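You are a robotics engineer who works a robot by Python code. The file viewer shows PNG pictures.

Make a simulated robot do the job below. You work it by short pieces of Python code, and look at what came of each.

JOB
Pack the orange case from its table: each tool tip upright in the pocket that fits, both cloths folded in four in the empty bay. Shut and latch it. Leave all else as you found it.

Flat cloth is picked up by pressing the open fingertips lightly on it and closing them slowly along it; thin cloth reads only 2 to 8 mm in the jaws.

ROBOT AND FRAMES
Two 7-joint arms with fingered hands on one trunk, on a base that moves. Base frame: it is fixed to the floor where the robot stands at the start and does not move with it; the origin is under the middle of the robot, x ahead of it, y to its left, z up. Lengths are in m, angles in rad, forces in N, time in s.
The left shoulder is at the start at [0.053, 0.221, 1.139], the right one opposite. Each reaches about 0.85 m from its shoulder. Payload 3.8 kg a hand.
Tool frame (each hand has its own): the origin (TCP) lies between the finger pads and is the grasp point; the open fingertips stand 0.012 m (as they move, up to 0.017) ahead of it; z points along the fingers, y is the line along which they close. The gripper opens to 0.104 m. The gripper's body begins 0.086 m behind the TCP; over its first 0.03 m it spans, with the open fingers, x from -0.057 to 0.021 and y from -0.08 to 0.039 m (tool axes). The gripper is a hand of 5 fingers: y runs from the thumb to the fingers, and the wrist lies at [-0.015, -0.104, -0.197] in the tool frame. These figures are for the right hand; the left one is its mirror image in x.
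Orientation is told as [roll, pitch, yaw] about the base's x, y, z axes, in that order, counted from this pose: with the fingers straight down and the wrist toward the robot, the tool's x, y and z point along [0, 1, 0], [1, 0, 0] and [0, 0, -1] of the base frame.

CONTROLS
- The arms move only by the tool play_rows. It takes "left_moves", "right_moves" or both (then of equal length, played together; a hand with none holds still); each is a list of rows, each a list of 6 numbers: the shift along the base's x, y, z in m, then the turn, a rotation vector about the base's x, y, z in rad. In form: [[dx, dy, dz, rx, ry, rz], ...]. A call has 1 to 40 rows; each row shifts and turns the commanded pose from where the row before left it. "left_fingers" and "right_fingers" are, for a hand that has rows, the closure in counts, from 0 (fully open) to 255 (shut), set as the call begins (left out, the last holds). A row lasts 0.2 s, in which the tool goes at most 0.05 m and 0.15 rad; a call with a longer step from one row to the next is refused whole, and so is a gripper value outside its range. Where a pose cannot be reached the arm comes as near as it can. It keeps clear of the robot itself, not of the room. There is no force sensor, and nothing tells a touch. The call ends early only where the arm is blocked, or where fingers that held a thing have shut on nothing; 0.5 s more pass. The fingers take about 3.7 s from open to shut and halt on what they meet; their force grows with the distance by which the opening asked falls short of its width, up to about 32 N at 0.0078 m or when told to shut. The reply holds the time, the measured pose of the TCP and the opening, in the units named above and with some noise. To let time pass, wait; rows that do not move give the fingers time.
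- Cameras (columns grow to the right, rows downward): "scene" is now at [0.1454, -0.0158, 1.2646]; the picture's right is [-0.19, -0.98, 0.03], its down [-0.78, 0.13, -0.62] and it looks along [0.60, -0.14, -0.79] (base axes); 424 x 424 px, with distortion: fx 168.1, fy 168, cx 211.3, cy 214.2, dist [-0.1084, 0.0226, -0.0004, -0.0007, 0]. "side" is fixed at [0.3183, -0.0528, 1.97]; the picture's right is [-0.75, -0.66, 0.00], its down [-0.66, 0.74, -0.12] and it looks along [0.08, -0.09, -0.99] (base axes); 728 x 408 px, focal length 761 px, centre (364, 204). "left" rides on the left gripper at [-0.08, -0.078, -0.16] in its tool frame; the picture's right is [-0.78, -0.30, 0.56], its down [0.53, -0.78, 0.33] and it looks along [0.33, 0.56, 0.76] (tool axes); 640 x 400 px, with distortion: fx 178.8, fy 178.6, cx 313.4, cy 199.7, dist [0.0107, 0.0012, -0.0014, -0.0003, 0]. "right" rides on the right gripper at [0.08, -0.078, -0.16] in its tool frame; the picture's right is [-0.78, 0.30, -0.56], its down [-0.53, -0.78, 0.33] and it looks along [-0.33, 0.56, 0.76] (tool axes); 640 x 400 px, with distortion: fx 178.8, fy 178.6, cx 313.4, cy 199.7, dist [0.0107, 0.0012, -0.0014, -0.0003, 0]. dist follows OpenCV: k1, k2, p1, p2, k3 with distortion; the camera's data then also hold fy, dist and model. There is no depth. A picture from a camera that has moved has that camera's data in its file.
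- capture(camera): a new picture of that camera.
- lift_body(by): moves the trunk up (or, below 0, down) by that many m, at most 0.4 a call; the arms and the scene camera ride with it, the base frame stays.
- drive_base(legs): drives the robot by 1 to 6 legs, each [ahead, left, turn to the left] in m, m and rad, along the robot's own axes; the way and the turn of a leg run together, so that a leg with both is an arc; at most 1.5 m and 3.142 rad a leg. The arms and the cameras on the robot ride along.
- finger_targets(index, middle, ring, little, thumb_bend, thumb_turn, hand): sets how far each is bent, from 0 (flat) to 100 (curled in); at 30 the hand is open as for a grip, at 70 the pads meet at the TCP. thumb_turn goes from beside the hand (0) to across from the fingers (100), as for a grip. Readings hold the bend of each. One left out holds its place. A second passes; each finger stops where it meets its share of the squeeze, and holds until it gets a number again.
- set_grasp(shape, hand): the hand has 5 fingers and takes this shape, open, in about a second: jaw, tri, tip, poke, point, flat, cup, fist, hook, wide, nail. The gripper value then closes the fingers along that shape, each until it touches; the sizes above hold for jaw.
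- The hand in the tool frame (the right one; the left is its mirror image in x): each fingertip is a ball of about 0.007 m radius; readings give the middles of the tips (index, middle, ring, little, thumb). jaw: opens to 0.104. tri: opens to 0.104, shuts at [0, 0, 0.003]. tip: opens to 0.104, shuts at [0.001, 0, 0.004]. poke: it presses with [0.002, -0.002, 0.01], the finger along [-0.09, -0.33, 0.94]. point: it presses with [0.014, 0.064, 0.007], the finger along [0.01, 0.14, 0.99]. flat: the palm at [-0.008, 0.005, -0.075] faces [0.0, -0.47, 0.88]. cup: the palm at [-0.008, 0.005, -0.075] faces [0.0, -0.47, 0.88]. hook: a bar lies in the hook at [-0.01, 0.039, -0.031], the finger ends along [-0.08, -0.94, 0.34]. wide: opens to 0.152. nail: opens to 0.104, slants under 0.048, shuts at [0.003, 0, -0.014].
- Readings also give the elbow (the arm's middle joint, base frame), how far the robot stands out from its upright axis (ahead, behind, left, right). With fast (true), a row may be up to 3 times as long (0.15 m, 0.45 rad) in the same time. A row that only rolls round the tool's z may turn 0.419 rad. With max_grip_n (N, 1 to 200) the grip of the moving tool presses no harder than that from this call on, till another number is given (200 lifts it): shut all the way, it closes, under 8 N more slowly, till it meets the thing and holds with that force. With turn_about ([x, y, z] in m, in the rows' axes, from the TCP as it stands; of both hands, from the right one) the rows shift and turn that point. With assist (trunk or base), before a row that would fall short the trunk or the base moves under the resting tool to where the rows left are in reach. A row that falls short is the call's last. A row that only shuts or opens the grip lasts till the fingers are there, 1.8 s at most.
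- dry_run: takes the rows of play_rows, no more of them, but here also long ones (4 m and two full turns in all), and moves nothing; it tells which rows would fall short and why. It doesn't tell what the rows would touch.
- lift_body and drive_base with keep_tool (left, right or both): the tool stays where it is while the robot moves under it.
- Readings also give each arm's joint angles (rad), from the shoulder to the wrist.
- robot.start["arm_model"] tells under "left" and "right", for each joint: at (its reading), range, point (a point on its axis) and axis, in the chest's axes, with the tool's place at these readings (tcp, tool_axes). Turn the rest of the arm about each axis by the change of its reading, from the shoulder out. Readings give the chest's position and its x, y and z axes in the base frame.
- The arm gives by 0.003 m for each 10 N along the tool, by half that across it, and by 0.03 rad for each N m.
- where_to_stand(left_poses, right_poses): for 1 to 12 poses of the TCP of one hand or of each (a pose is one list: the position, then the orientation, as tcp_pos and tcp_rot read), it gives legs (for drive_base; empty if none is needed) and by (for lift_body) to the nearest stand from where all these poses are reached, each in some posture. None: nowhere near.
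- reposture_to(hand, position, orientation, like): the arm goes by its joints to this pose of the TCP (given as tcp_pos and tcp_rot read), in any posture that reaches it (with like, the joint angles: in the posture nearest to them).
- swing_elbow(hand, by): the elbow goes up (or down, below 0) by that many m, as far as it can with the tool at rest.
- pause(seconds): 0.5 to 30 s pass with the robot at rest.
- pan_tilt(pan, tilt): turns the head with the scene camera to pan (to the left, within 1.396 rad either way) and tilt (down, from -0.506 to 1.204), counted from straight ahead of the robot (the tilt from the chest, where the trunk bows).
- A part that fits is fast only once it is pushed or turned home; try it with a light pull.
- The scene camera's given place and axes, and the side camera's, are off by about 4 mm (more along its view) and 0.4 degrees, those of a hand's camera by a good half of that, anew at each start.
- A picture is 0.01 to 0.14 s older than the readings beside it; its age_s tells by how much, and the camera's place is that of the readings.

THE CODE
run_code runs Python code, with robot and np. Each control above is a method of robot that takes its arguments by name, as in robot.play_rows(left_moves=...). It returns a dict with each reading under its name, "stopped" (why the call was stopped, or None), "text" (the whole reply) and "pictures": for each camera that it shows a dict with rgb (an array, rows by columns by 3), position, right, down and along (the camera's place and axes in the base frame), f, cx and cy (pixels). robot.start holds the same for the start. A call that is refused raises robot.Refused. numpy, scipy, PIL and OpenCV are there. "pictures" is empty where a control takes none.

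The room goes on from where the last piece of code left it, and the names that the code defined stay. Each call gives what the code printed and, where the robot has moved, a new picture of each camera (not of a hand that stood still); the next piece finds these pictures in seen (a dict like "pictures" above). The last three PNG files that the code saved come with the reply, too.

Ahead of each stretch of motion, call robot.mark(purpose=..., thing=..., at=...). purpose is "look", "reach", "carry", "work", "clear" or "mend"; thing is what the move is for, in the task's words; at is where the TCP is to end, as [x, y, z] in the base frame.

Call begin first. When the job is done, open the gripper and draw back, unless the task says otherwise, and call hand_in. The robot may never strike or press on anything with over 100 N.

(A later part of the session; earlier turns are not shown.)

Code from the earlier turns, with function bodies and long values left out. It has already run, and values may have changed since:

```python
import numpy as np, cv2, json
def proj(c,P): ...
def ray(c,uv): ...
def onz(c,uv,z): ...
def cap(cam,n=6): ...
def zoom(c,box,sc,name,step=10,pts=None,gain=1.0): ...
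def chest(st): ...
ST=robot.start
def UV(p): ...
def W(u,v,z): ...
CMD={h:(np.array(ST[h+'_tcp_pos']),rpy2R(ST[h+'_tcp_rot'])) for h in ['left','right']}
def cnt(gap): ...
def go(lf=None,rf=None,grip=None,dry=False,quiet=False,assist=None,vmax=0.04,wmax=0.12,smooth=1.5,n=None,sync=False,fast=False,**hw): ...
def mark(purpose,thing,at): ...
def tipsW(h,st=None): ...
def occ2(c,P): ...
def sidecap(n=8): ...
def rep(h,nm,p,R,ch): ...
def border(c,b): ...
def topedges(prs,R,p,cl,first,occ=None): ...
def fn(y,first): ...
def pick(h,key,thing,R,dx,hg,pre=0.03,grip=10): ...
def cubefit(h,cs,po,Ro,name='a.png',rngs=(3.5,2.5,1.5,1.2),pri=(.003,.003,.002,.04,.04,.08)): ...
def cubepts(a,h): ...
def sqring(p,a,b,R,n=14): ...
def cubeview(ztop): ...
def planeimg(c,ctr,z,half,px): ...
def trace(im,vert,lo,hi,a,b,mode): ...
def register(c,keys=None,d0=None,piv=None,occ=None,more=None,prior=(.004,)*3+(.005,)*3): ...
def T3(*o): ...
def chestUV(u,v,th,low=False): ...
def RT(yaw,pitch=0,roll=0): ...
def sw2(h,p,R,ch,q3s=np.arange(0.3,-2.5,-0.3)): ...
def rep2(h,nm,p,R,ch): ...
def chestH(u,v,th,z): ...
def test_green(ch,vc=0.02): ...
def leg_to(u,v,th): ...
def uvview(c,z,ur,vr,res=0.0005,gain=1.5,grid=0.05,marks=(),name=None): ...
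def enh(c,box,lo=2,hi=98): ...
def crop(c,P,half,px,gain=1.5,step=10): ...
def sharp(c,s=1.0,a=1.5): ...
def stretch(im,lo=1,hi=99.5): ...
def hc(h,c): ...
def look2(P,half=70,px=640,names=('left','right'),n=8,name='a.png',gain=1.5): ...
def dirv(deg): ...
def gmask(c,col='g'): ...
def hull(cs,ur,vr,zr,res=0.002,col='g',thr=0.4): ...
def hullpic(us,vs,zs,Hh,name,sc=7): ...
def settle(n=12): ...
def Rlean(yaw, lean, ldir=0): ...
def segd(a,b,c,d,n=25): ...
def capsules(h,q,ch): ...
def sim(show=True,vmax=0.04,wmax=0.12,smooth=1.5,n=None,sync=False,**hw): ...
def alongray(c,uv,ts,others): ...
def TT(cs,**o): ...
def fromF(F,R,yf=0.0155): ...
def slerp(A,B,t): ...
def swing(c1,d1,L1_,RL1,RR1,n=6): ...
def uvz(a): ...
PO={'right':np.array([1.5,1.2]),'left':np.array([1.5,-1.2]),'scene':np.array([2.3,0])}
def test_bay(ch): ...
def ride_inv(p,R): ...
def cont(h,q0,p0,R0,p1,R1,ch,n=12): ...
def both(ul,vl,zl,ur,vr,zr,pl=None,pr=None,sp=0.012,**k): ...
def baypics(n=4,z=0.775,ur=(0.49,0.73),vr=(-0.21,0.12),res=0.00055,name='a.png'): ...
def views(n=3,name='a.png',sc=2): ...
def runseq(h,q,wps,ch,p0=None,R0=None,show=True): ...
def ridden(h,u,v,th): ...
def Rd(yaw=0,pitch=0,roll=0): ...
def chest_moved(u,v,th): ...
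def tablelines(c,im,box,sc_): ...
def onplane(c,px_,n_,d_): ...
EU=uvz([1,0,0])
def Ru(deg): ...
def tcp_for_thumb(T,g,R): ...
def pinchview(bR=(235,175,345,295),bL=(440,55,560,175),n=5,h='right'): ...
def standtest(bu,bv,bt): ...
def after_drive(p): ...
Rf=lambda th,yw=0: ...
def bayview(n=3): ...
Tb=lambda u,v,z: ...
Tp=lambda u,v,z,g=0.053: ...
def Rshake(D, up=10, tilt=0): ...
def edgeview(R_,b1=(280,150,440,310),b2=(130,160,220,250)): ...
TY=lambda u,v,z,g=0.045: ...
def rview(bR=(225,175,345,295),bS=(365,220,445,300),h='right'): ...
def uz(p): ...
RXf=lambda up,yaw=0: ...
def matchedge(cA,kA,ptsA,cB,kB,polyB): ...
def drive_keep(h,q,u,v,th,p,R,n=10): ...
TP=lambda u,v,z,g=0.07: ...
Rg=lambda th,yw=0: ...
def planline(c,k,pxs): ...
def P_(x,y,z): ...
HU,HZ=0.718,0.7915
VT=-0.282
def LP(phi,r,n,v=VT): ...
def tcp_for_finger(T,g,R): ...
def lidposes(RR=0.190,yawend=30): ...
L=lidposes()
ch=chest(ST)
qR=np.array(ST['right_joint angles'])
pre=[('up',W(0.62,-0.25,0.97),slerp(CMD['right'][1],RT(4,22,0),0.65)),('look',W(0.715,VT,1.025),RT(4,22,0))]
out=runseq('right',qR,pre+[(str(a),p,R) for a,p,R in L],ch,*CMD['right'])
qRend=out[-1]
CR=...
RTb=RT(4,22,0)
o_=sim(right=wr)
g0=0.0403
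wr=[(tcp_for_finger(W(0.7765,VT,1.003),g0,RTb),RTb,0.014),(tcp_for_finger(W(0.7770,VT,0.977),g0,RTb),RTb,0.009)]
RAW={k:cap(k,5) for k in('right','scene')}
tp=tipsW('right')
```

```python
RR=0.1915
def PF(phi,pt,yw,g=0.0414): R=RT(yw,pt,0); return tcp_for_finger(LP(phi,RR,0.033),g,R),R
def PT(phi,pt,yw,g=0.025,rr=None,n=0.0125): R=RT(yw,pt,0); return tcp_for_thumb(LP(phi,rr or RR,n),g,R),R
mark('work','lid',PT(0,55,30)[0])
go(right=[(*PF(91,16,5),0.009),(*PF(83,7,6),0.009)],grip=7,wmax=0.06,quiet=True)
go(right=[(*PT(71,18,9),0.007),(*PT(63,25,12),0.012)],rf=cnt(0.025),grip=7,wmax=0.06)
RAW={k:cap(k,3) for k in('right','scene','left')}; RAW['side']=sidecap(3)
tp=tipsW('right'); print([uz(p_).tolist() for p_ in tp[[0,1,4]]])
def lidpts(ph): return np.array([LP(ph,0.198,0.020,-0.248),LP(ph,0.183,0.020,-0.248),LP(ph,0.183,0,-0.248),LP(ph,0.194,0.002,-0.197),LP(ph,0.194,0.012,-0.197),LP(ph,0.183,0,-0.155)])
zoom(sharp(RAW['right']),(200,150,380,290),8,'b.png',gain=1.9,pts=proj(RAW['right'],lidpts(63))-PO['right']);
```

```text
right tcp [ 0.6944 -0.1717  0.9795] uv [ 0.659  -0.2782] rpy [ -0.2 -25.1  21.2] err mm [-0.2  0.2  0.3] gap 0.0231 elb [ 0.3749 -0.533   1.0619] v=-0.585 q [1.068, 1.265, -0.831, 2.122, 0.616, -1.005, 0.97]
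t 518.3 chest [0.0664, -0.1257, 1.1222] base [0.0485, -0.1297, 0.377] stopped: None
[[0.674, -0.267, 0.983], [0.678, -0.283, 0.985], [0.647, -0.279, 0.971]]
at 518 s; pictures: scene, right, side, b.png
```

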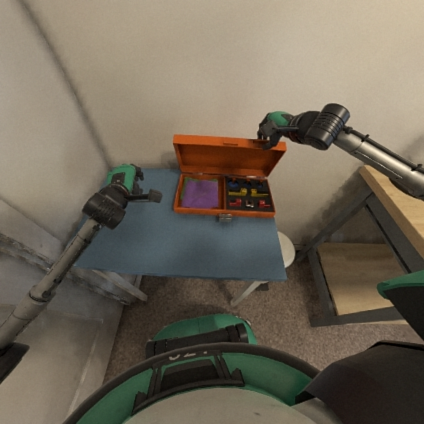

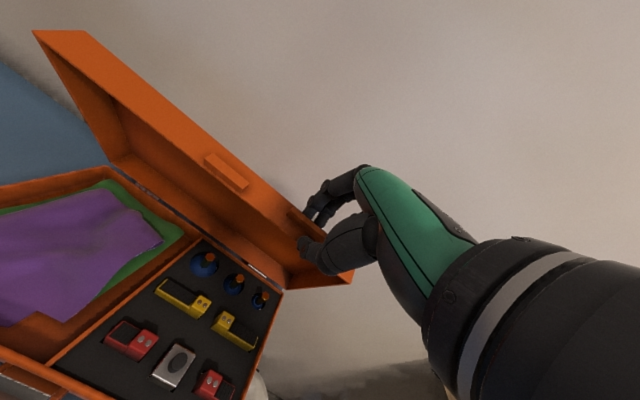

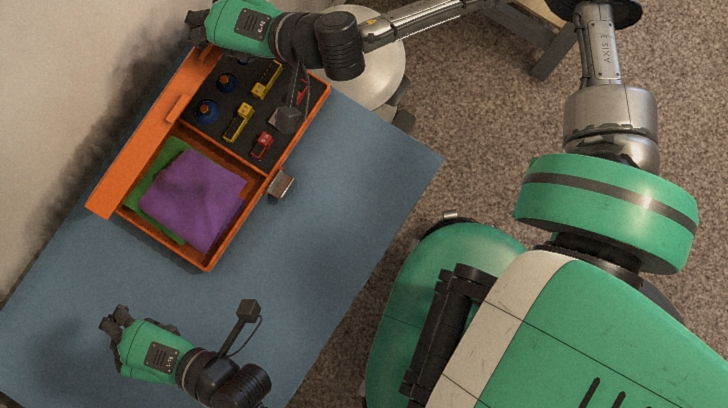

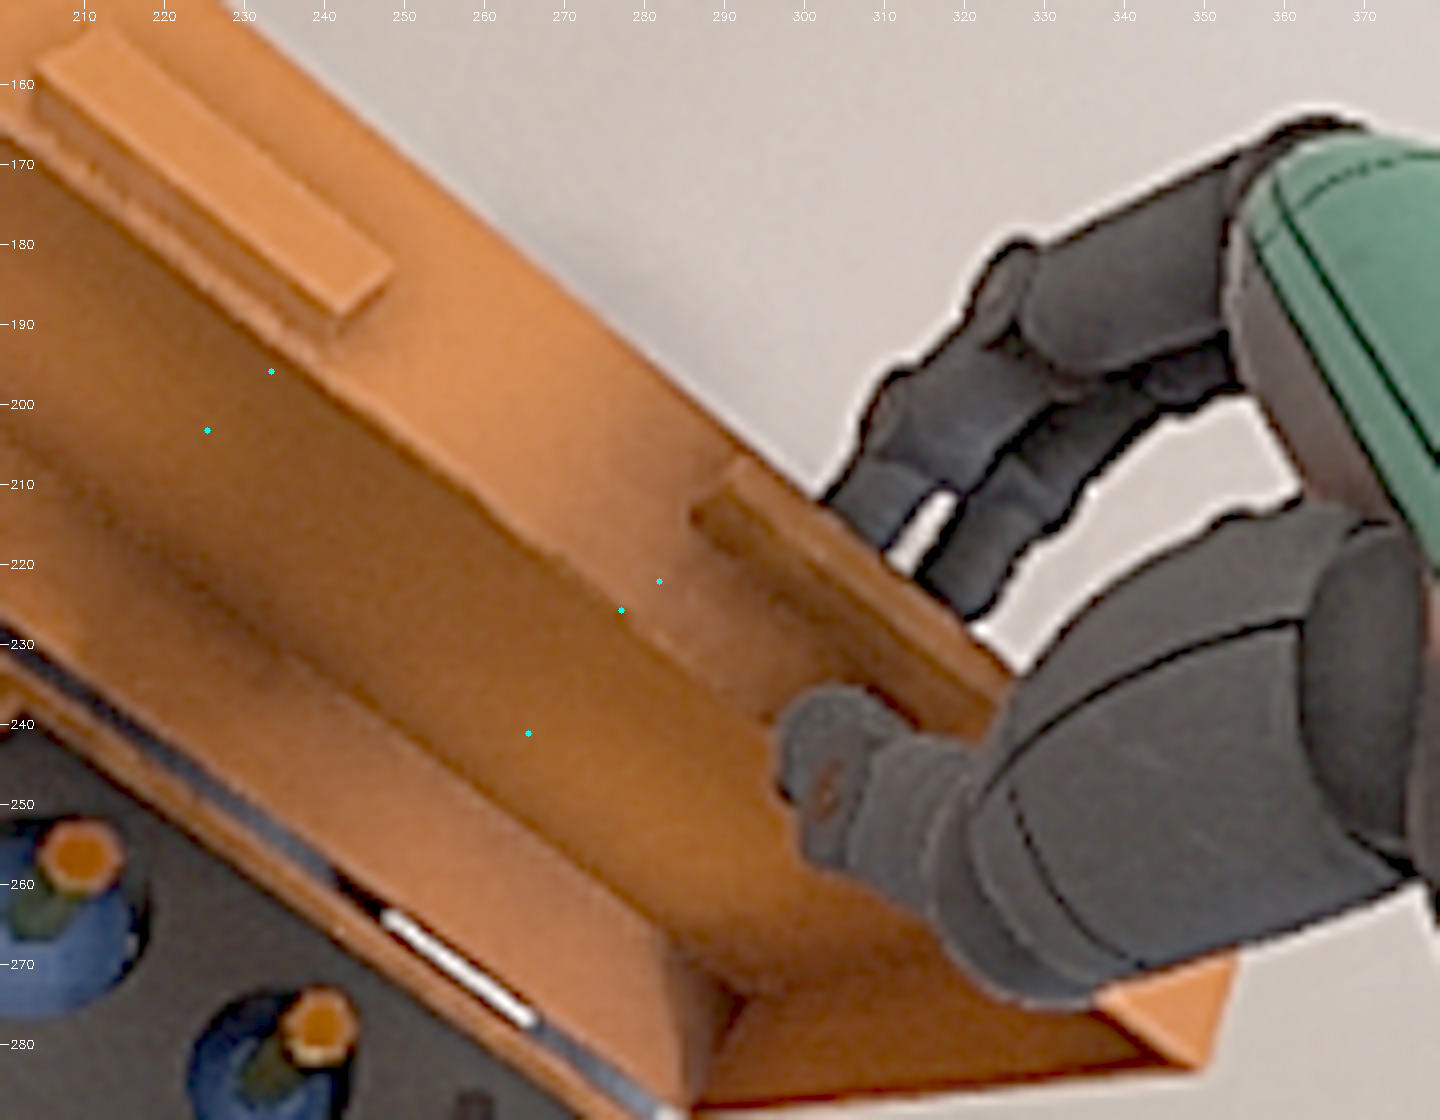

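```python
def lidfit(c,k,obs):
    from scipy.optimize import least_squares
    f=lambda x: np.concatenate([proj(c,LP(x[0],r+x[1],n,v+x[2])[None])[0]-PO[k]-np.array(px) for (r,n,v),px in obs])
    s=least_squares(f,[60,0,0],x_scale=[1,0.003,0.003]); print('phi %.1f dr %.4f dv %.4f'%tuple(s.x),s.fun.round(1)); return s.x
_=lidfit(RAW['right'],'right',[((0.198,0.020,-0.248),(290,209)),((0.183,0.020,-0.248),(286,214)),((0.194,0.002,-0.197),(242,189)),((0.194,0.012,-0.197),(248.5,183)),((0.194,0.002,-0.155),(204,158)),((0.183,0,-0.352),(350,283))])
wr=[(*PT(51,36,17,g=0.0231),0.016),(*PT(38,47,23,g=0.0231),0.016)]
o_=sim(right=wr)
go(right=wr,grip=7,wmax=0.07)
RAW={k:cap(k,3) for k in('right','scene','left')}; RAW['side']=sidecap(3)
tp=tipsW('right'); print([uz(p_).tolist() for p_ in tp[[0,1,4]]])
zoom(sharp(RAW['right']),(200,150,380,290),8,'b.png',gain=1.9,pts=proj(RAW['right'],lidpts(38))-PO['right']);
```

```text
phi 68.8 dr 0.0027 dv -0.0003 [ 2.6 -0.7  0.7 -0.6 -0.9 -0.1 -0.7 -0.2 -0.2  1.2 -1.3  0.2]
right N 7 err 0.0000 q [ 0.69  1.63 -0.98  2.37 -0.61 -0.67  2.02] elbow [ 0.21 -0.62] 1.12 wrist [ 0.39 -0.38] 0.99
arm-arm (0.204, 2, 'cam', 'cam') left max v 0.330 lowest over table (0.887, 6, 'left', 'palm')
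right tcp [ 0.619  -0.1826  0.9381] uv [ 0.5828 -0.2772] rpy [ -0.2 -47.2  32.2] err mm [-2.3  0.1  2.5] gap 0.0246 elb [ 0.3081 -0.583   1.1188] v=-0.624 q [0.691, 1.637, -0.979, 2.382, -0.607, -0.67, 2.021]
t 520.4 chest [0.0653, -0.126, 1.1219] base [0.0485, -0.1297, 0.377] stopped: None
[[0.595, -0.263, 0.95], [0.601, -0.279, 0.949], [0.572, -0.281, 0.922]]
at 520 s; pictures: scene, right, side, b.png
```

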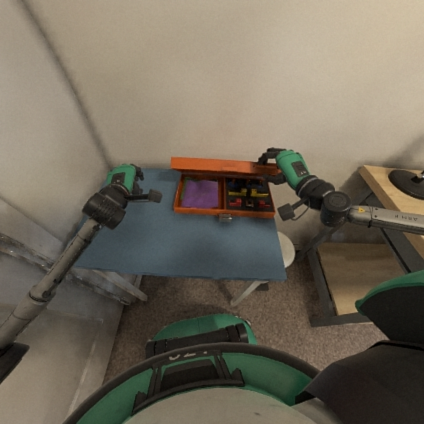

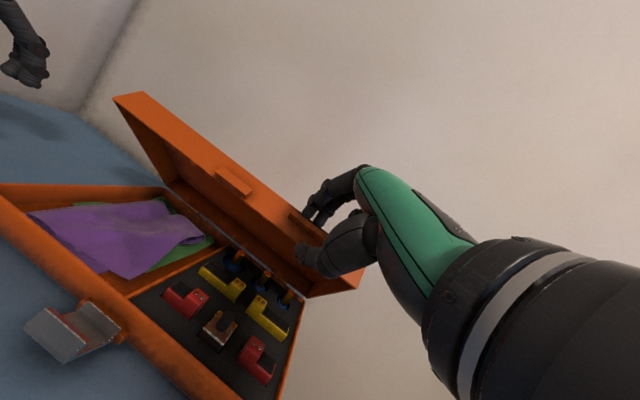

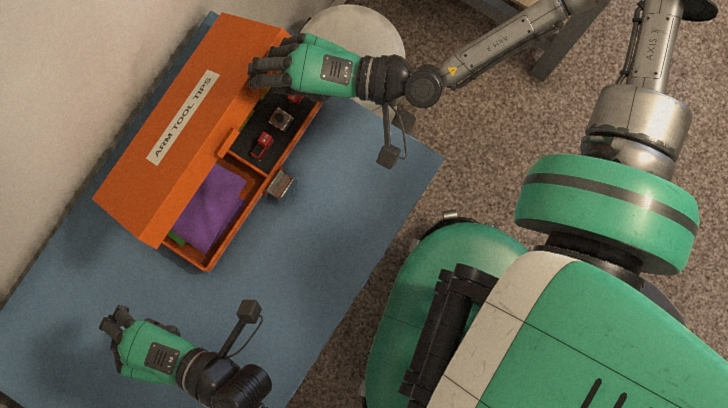

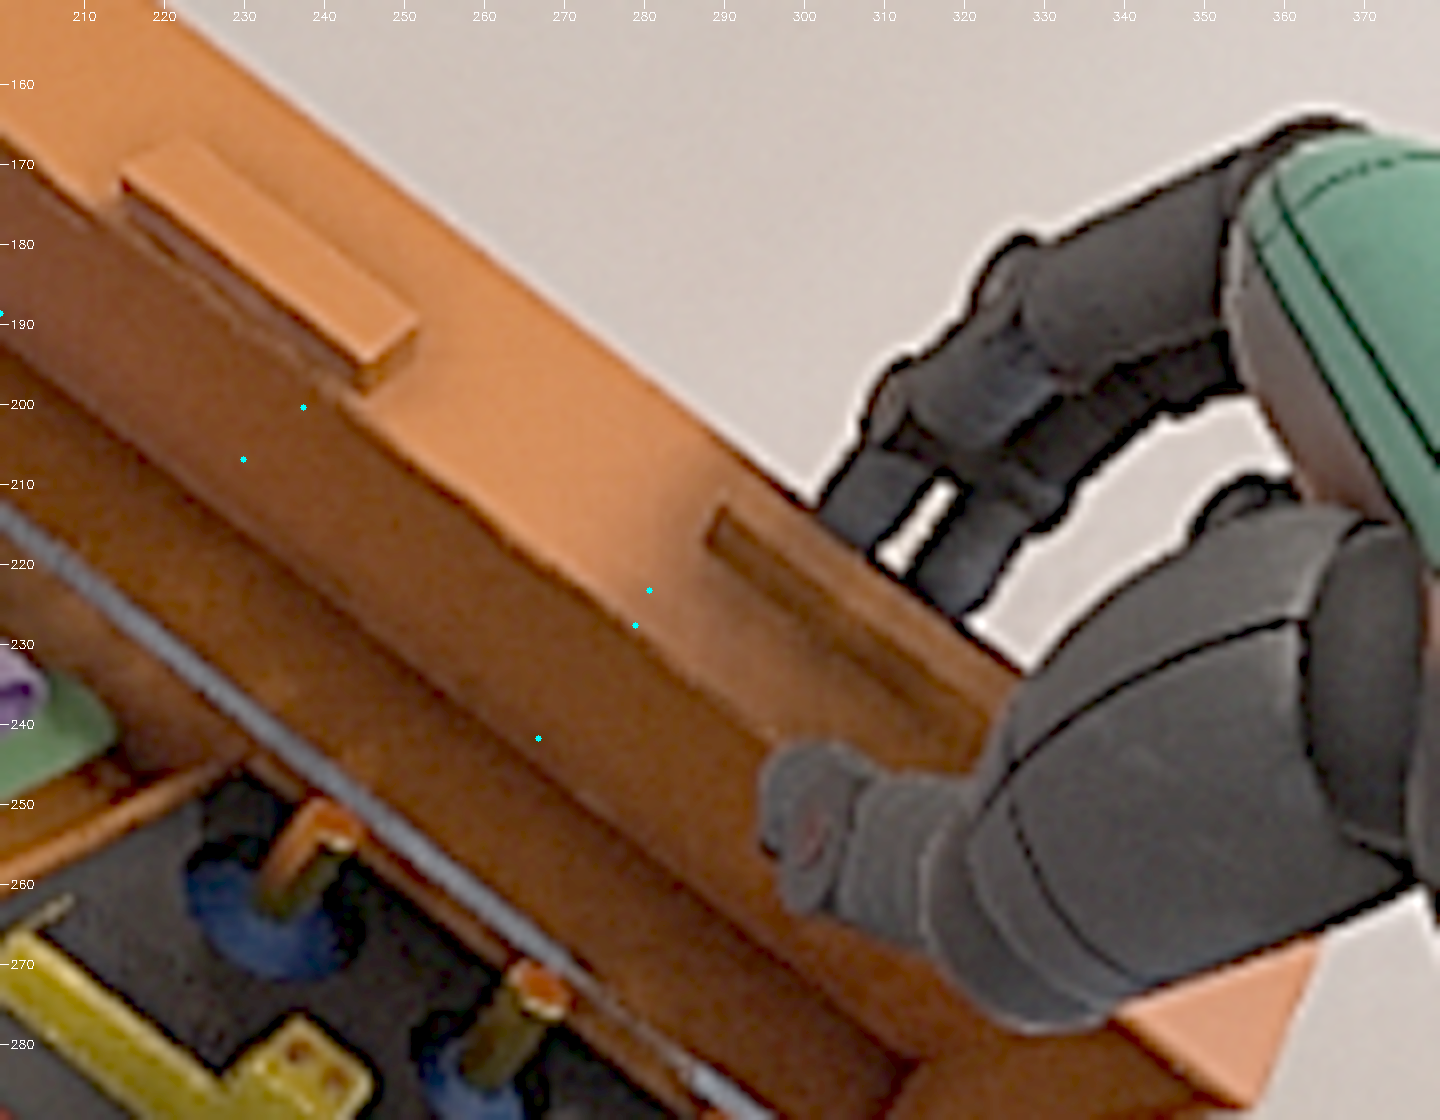

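```python
x_=lidfit(RAW['right'],'right',[((0.198,0.020,-0.248),(289.5,213)),((0.183,0.020,-0.248),(288,217.5)),((0.194,0.002,-0.197),(245.5,194.5)),((0.194,0.012,-0.197),(251.5,189)),((0.194,0.002,-0.155),(214.5,171)),((0.183,0,-0.352),(356,287.5)),((0.183,0.032,-0.352),(364.5,266)),((0.183,0,0),(112,98)),((0.183,0.032,0),(143,91))])
def lidcoord(p,phi):
    f=np.radians(phi); du,dz=UV(p)[0]-HU,p[2]-HZ; return np.round([-du*np.cos(f)+dz*np.sin(f),du*np.sin(f)+dz*np.cos(f),UV(p)[1]],4)
for p_ in tp[[0,1,4]]: print(lidcoord(p_,x_[0]))
print(ST['right_fingertips'],ST['right_bend'])
print('case FL',uz(onz(RAW['side'],(206,270),0.7905).ravel()))
zoom(sharp(RAW['side']),(80,0,340,280),4,'a.png',gain=1.4);
```

```text
phi 43.8 dr 0.0013 dv -0.0008 [ 2.9 -1.9  1.3 -0.6 -0.8  0.4 -0.2  0.6  0.3  0.7 -1.4  1.1 -0.  -2.2 -0.7  0.6 -1.4  1.1]
[ 0.1979  0.0295 -0.2629]
[ 0.1936  0.0333 -0.279 ]
[ 0.1954 -0.007  -0.2815]
[[0.0082, 0.0202, 0.0048], [-0.0089, 0.0193, 0.0042], [-0.0246, -0.0067, -0.0548], [-0.0362, -0.0081, -0.0608], [0.0003, -0.02, 0.0027]] [60.0, 61.0, 95.0, 96.0, 61.0, 100.0]
case FL [0.536 0.001 0.79 ]
at 520 s; pictures: a.png
```

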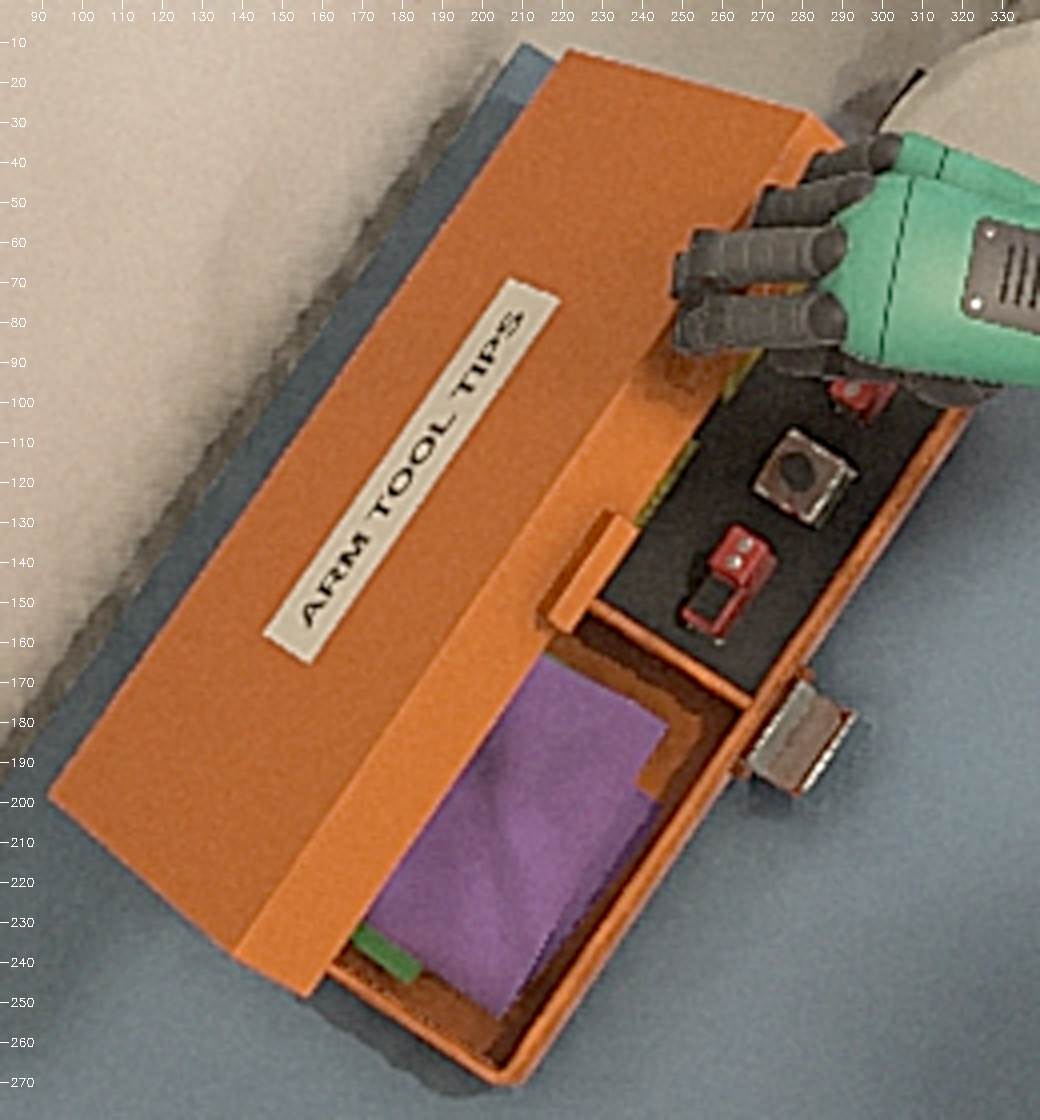

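```python
mid_t=np.array([-0.0089,0.0193,0.0042])
def PM(phi,pt,yw,r=0.1930,n=0.032): R=RT(yw,pt,0); return LP(phi,r,n,-0.281)-R@mid_t,R
wr=[(*PM(32,48,23),0.016),(*PM(20,48,23),0.016),(*PM(9,48,23),0.013),(*PM(2.5,48,23),0.008)]
o_=sim(right=wr); print({k:round(min(a[2],b[2])-r1,3) for k,(a,b,r1) in o_[-1]['right'].items()})
go(right=wr,grip=7,wmax=0.07)
RAW={k:cap(k,3) for k in('right','scene','left')}; RAW['side']=sidecap(3)
tp=tipsW('right'); print([uz(p_).tolist() for p_ in tp[[0,1,4]]])
zoom(sharp(RAW['right']),(120,130,400,310),5.5,'b.png',gain=1.9,pts=proj(RAW['right'],lidpts(2.5))-PO['right']);
zoom(sharp(RAW['left']),(390,90,640,330),5,'a.png',gain=1.9);
```

```text
right N 13 err 0.0000 q [ 0.47  1.51 -1.24  2.32 -1.15 -0.94  2.25] elbow [ 0.22 -0.62] 1.07 wrist [ 0.31 -0.38] 0.87
arm-arm (0.219, 0, 'cam', 'cam') left max v 0.330 lowest over table (0.815, 12, 'right', 'wrist')
{'upper': np.float64(1.015), 'elbow': np.float64(0.997), 'fore': np.float64(0.835), 'wrist': np.float64(0.815), 'palm': np.float64(0.83), 'cam': np.float64(0.845), 'boom': np.float64(0.859), 'fing': np.float64(0.81), 'thumb': np.float64(0.797)}
right tcp [ 0.546  -0.1956  0.8197] uv [ 0.5087 -0.2786] rpy [  0.2 -48.1  32. ] err mm [ 0.3  0.5 -0.7] gap 0.0257 elb [ 0.3119 -0.5778  1.0751] v=-0.619 q [0.454, 1.513, -1.227, 2.316, -1.162, -0.946, 2.255]
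t 523.4 chest [0.0668, -0.1256, 1.122] base [0.0485, -0.1297, 0.377] stopped: None
[[0.519, -0.264, 0.831], [0.527, -0.28, 0.832], [0.498, -0.283, 0.803]]
at 523 s; pictures: scene, right, side, b.png, a.png
```

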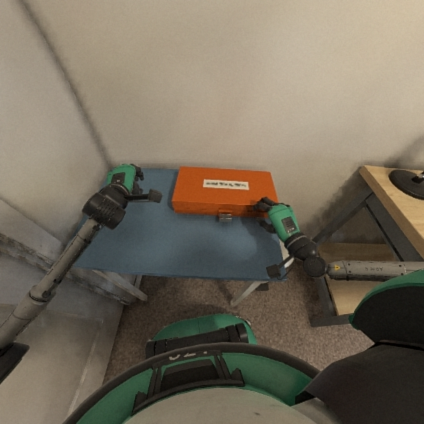

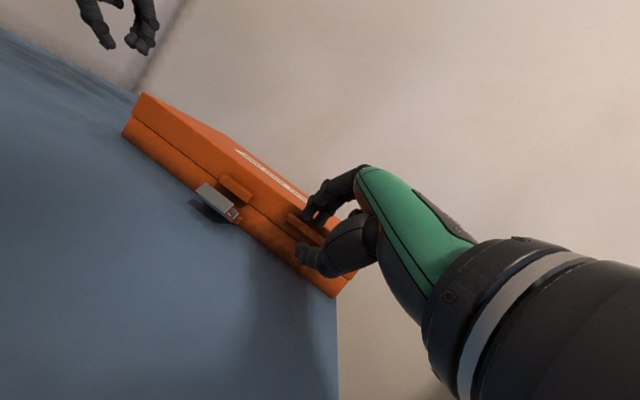

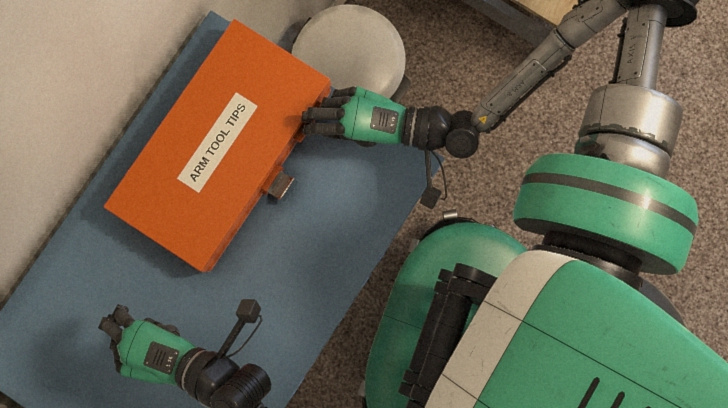

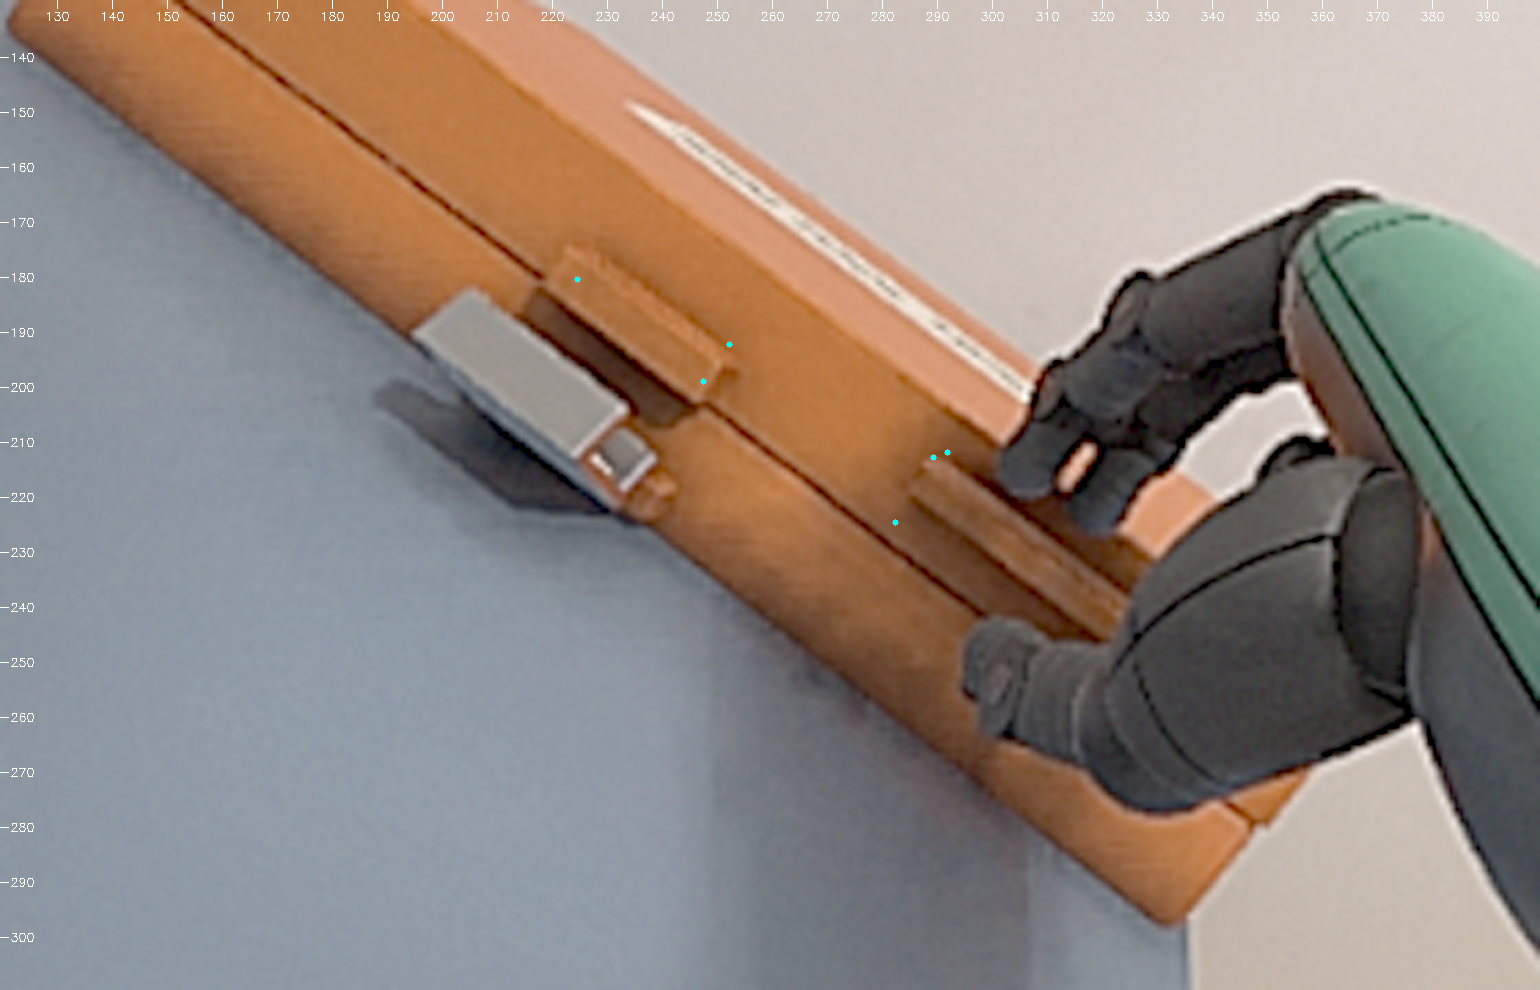

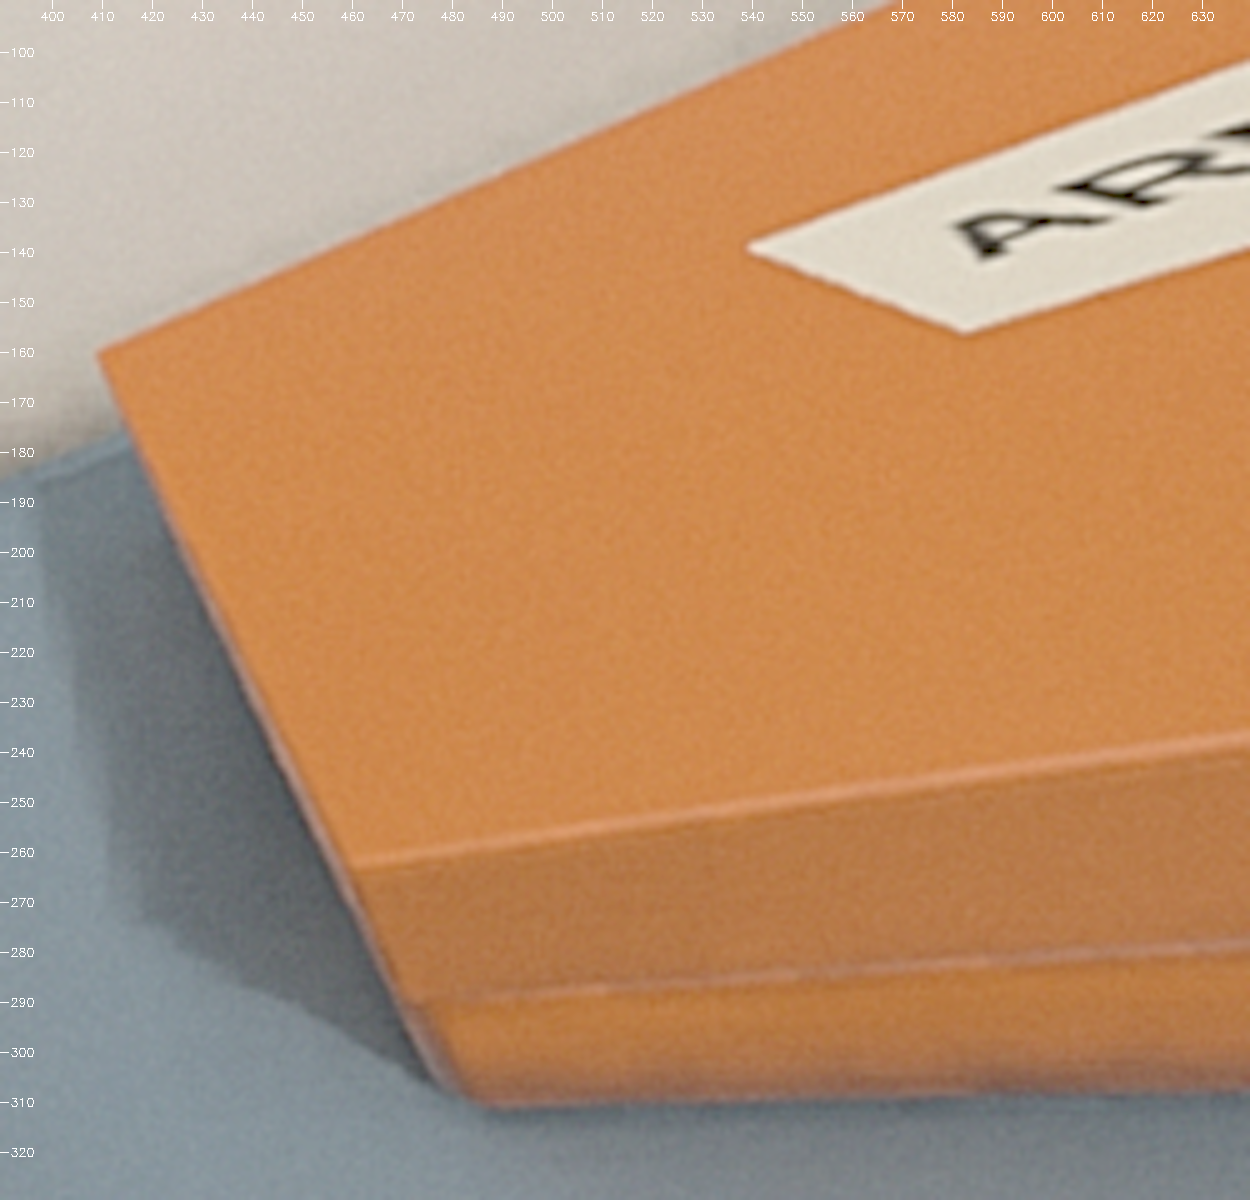

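```python
RLt=RT(-45,45,0); GL=0.08
TL=lambda u,z,v=-0.171: tcp_for_thumb(W(u,v,z),GL,RLt)
wl=[(W(0.525,0.01,0.872),slerp(CMD['left'][1],RLt,0.45),0.035),(TL(0.455,0.812,-0.125),slerp(CMD['left'][1],RLt,0.92),0.03),(TL(0.472,0.781,-0.168),RLt,0.016)]
wr=[(*PM(-0.35,48,23),0.004)]
o_=sim(left=wl,right=wr)
print('elbow v',[round(float(UV(C['left']['elbow'][0])[1]),3) for C in o_])
print('elbow',uz(o_[-1]['left']['elbow'][0]))
go(left=wl,right=wr,dry=True)
```

```text
left N 15 err 0.0000 q [ 0.66  0.47 -1.15  1.89  0.03 -0.27  0.61] elbow [0.15 0.23] 0.88 wrist [ 0.35 -0.03] 0.88
right N 15 err 0.0000 q [ 0.44  1.49 -1.24  2.3  -1.18 -0.96  2.26] elbow [ 0.22 -0.62] 1.07 wrist [ 0.31 -0.38] 0.87
arm-arm (0.046, 14, 'fing', 'fing') left max v 0.357 lowest over table (0.805, 13, 'right', 'wrist')
elbow v [0.255, 0.262, 0.269, 0.276, 0.279, 0.277, 0.273, 0.269, 0.264, 0.259, 0.252, 0.244, 0.236, 0.229, 0.226]
elbow [0.146 0.226 0.88 ]
left rows 15 model err 0.0000 q [ 0.66  0.47 -1.15  1.89  0.03 -0.27  0.61] elbow [0.1087 0.2461 0.8795] max elbow v 0.279
right rows 15 model err 0.0000 q [ 0.44  1.49 -1.24  2.3  -1.18 -0.96  2.26] elbow [ 0.3125 -0.5768  1.0686] max elbow v -0.619
['every row is in reach']
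at 523 s; pictures: scene, side
```

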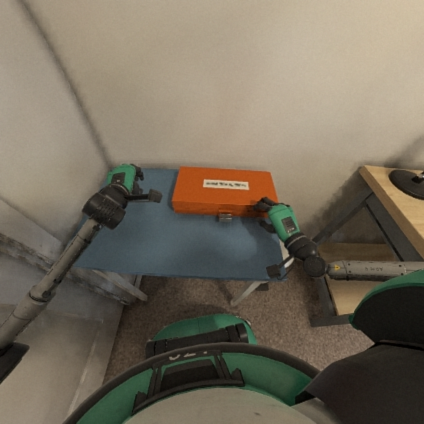

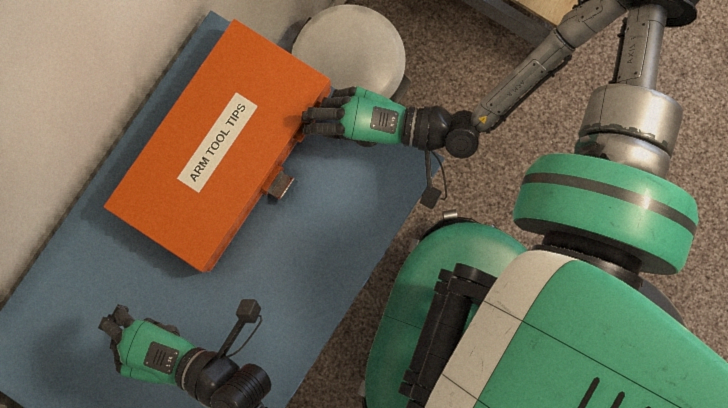

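```python
mark('reach','latch',TL(0.490,0.7725))
go(left=wl,right=wr,lf=cnt(GL),grip=7)
RAW={k:cap(k,5) for k in('right','scene','left')}; RAW['side']=sidecap(3)
tl=tipsW('left'); print([uz(p_).tolist() for p_ in tl[[0,1,4]]],[uz(p_).tolist() for p_ in tipsW('right')[[0,1,4]]])
zoom(sharp(RAW['right']),(110,90,350,270),6.5,'b.png',gain=1.9,pts=proj(RAW['right'],tl[[0,1,4]])-PO['right']);
zoom(sharp(RAW['left']),(270,170,430,320),8,'a.png',gain=1.9,pts=proj(RAW['left'],tl[[0,1,4]])-PO['left']);
```

```text
left tcp [ 0.5189 -0.111   0.8163] uv [ 0.4951 -0.1908] rpy [  0.1 -44.7 -35.8] err mm [ 0.7 -0.2 -0.8] gap 0.0801 elb [0.1081 0.2431 0.879 ] v=0.223 q [0.648, 0.463, -1.136, 1.887, 0.042, -0.278, 0.581]
right tcp [ 0.5443 -0.1961  0.8115] uv [ 0.5069 -0.2788] rpy [  0.1 -48.1  32. ] err mm [0.3 0.3 0.7] gap 0.0255 elb [ 0.3119 -0.5759  1.069 ] v=-0.618 q [0.442, 1.489, -1.236, 2.29, -1.189, -0.955, 2.262]
t 526.8 chest [0.0661, -0.1256, 1.1231] base [0.0485, -0.1297, 0.377] stopped: None
[[0.514, -0.222, 0.846], [0.526, -0.21, 0.845], [0.472, -0.168, 0.781]] [[0.517, -0.264, 0.822], [0.526, -0.279, 0.825], [0.496, -0.283, 0.795]]
at 527 s; pictures: scene, right, left, side, b.png, a.png
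```

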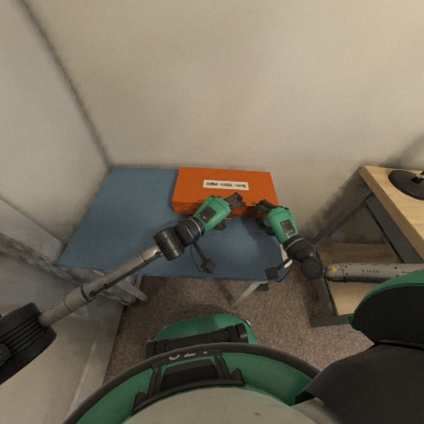

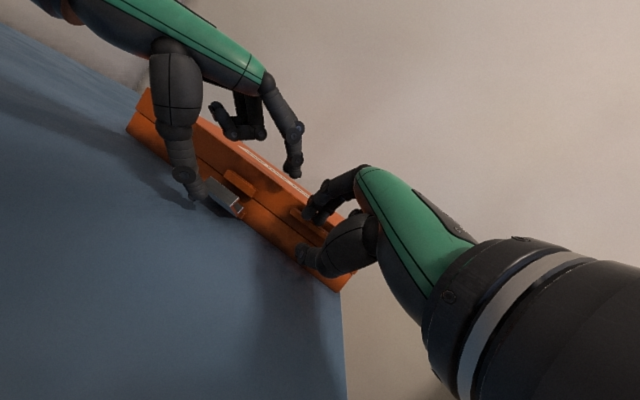

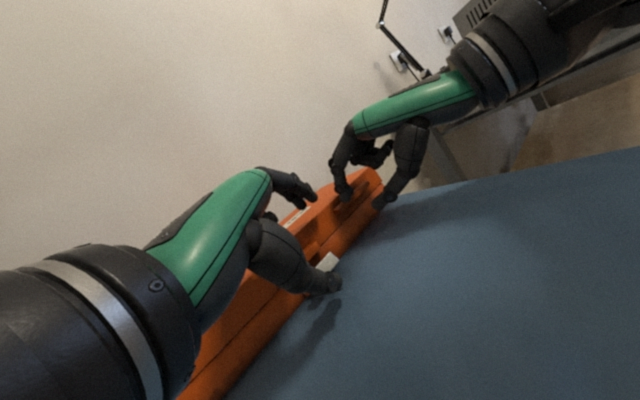

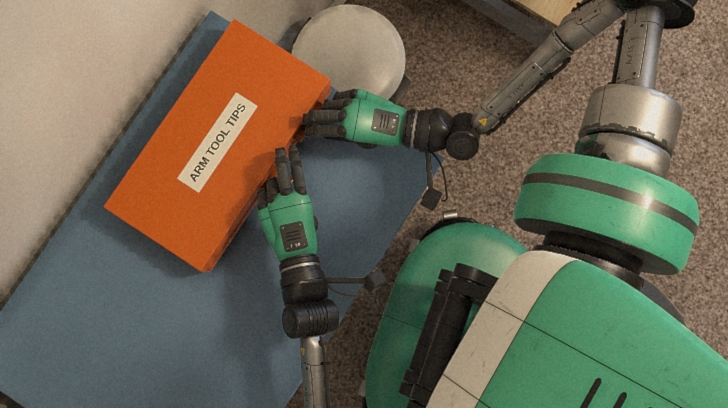

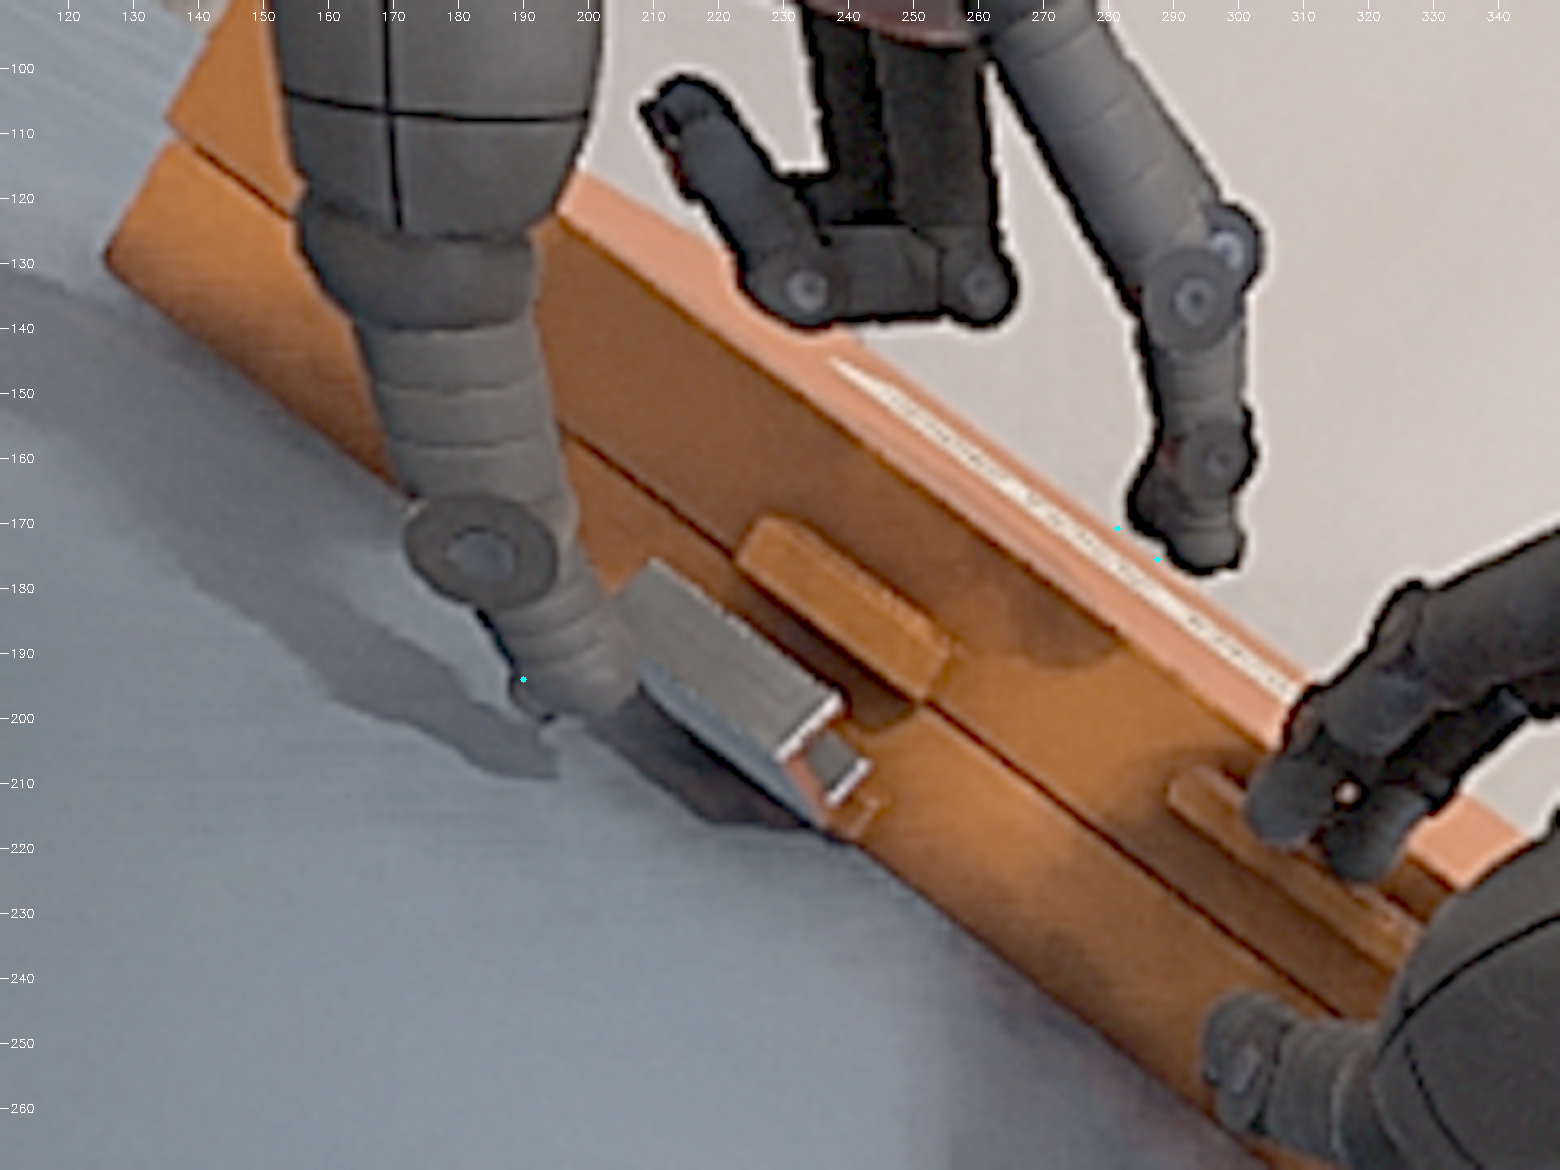

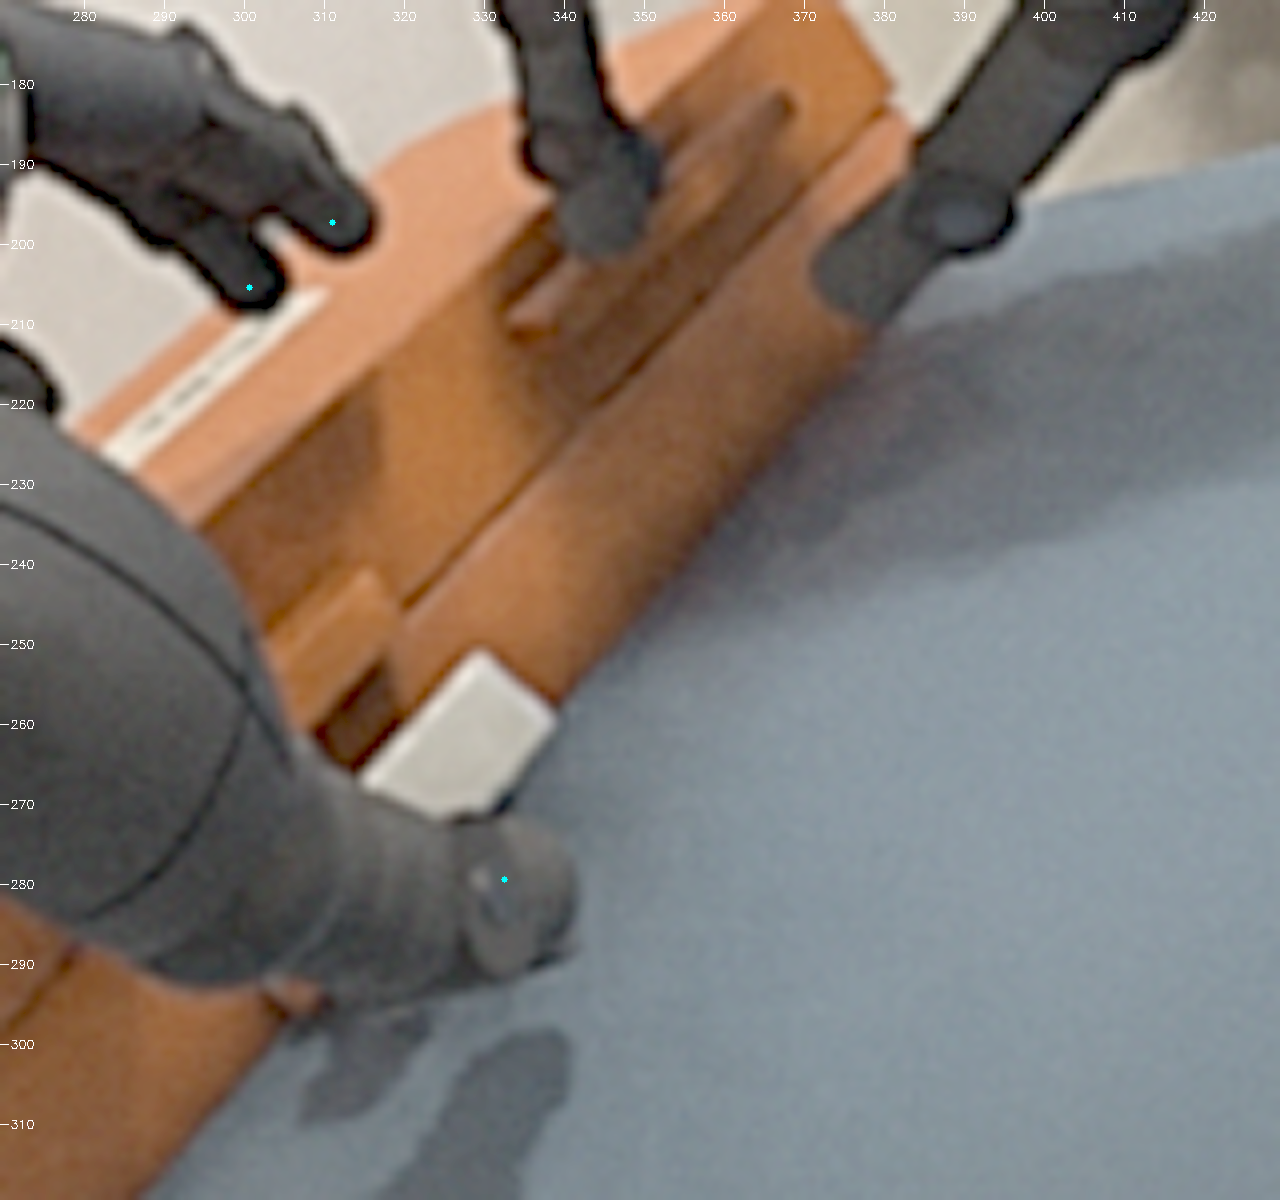

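```python
from scipy.optimize import least_squares
def camfit(c,k,lines,pts):
    o=np.array(c['position'])
    def f(x):
        oo=o+uvz(x); res=[]
        for (u_,z_),pxs in lines:
            for px in pxs:
                d=ray(c,np.array(px)+PO[k])[0]; A=np.array([u_-UV(oo)[0],z_-oo[2]]); D=np.array([UV(d)[0],d[2]]); res.append((A[0]*D[1]-A[1]*D[0])/np.linalg.norm(D))
        for P,px in pts:
            d=ray(c,np.array(px)+PO[k])[0]; res+=list(np.cross(W(*P)-oo,d))
        return np.r_[np.array(res)*1000,0.15*np.array(x)*1000]
    s=least_squares(f,[0,0,0]); print(k,'offset mm',(s.x*1000).round(1),'res',s.fun.round(1)); return s.x
UF=0.5355
dL_=camfit(RAW['left'],'left',[((UF,0.8235),[(295,235),(338,195)]),((UF,0.7912),[(320,245.5),(380,182.5),(274,294)]),((UF+0.001,0.7635),[(290,315),(376,212)])],[((0.5045,-0.1935,0.7935),(329.5,250.5)),((0.4975,-0.1935,0.779),(339,259)),((UF,-0.349,0.7912),(381,182))])
dR_=camfit(RAW['right'],'right',[((UF,0.8235),[(197,122.5),(305,203)]),((UF,0.7912),[(197,156),(316,246)]),((UF+0.001,0.7635),[(128,132),(310,267)])],[((0.5045,-0.1935,0.7935),(239,197)),((0.4975,-0.1935,0.779),(229,206)),((0.5045,-0.1535,0.7935),(210,175.5)),((UF,0.001,0.7912),(136,109.5))])
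cL=dict(RAW['left']); cL['position']=np.array(cL['position'])+uvz(dL_); cR=dict(RAW['right']); cR['position']=np.array(cR['position'])+uvz(dR_)
print('thumb told',uz(tl[4]),'true by left',uz(tl[4]+uvz(dL_)),'-> right px',proj(cR,(tl[4]+uvz(dL_))[None])[0]-PO['right'])
_=TT({'left':cL,'right':cR},left=(333,280),right=(199,191))
```

```text
left offset mm [ 4.9 -0.6  3.7] res [ 1.5  0.6  0.9 -0.6  1.6 -1.9 -1.6  0.   0.9 -0.3 -0.5 -1.6 -0.3  1.   1.1  0.7  0.7 -0.1  0.6]
right offset mm [ 1.5  1.9 -3.9] res [ 2.1  2.5 -0.4  0.2 -3.4  1.6 -0.6  1.2  0.3  0.8 -0.9  0.7 -1.1  1.5  0.6 -0.7  0.  -1.8  0.2  0.3 -0.6]
thumb told [ 0.472 -0.168  0.781] true by left [ 0.477 -0.169  0.784] -> right px [199.1211 189.0223]
[ 0.478 -0.169] 0.782 [0.3, 0.3]
at 527 s; pictures: none, as the robot has not moved
```

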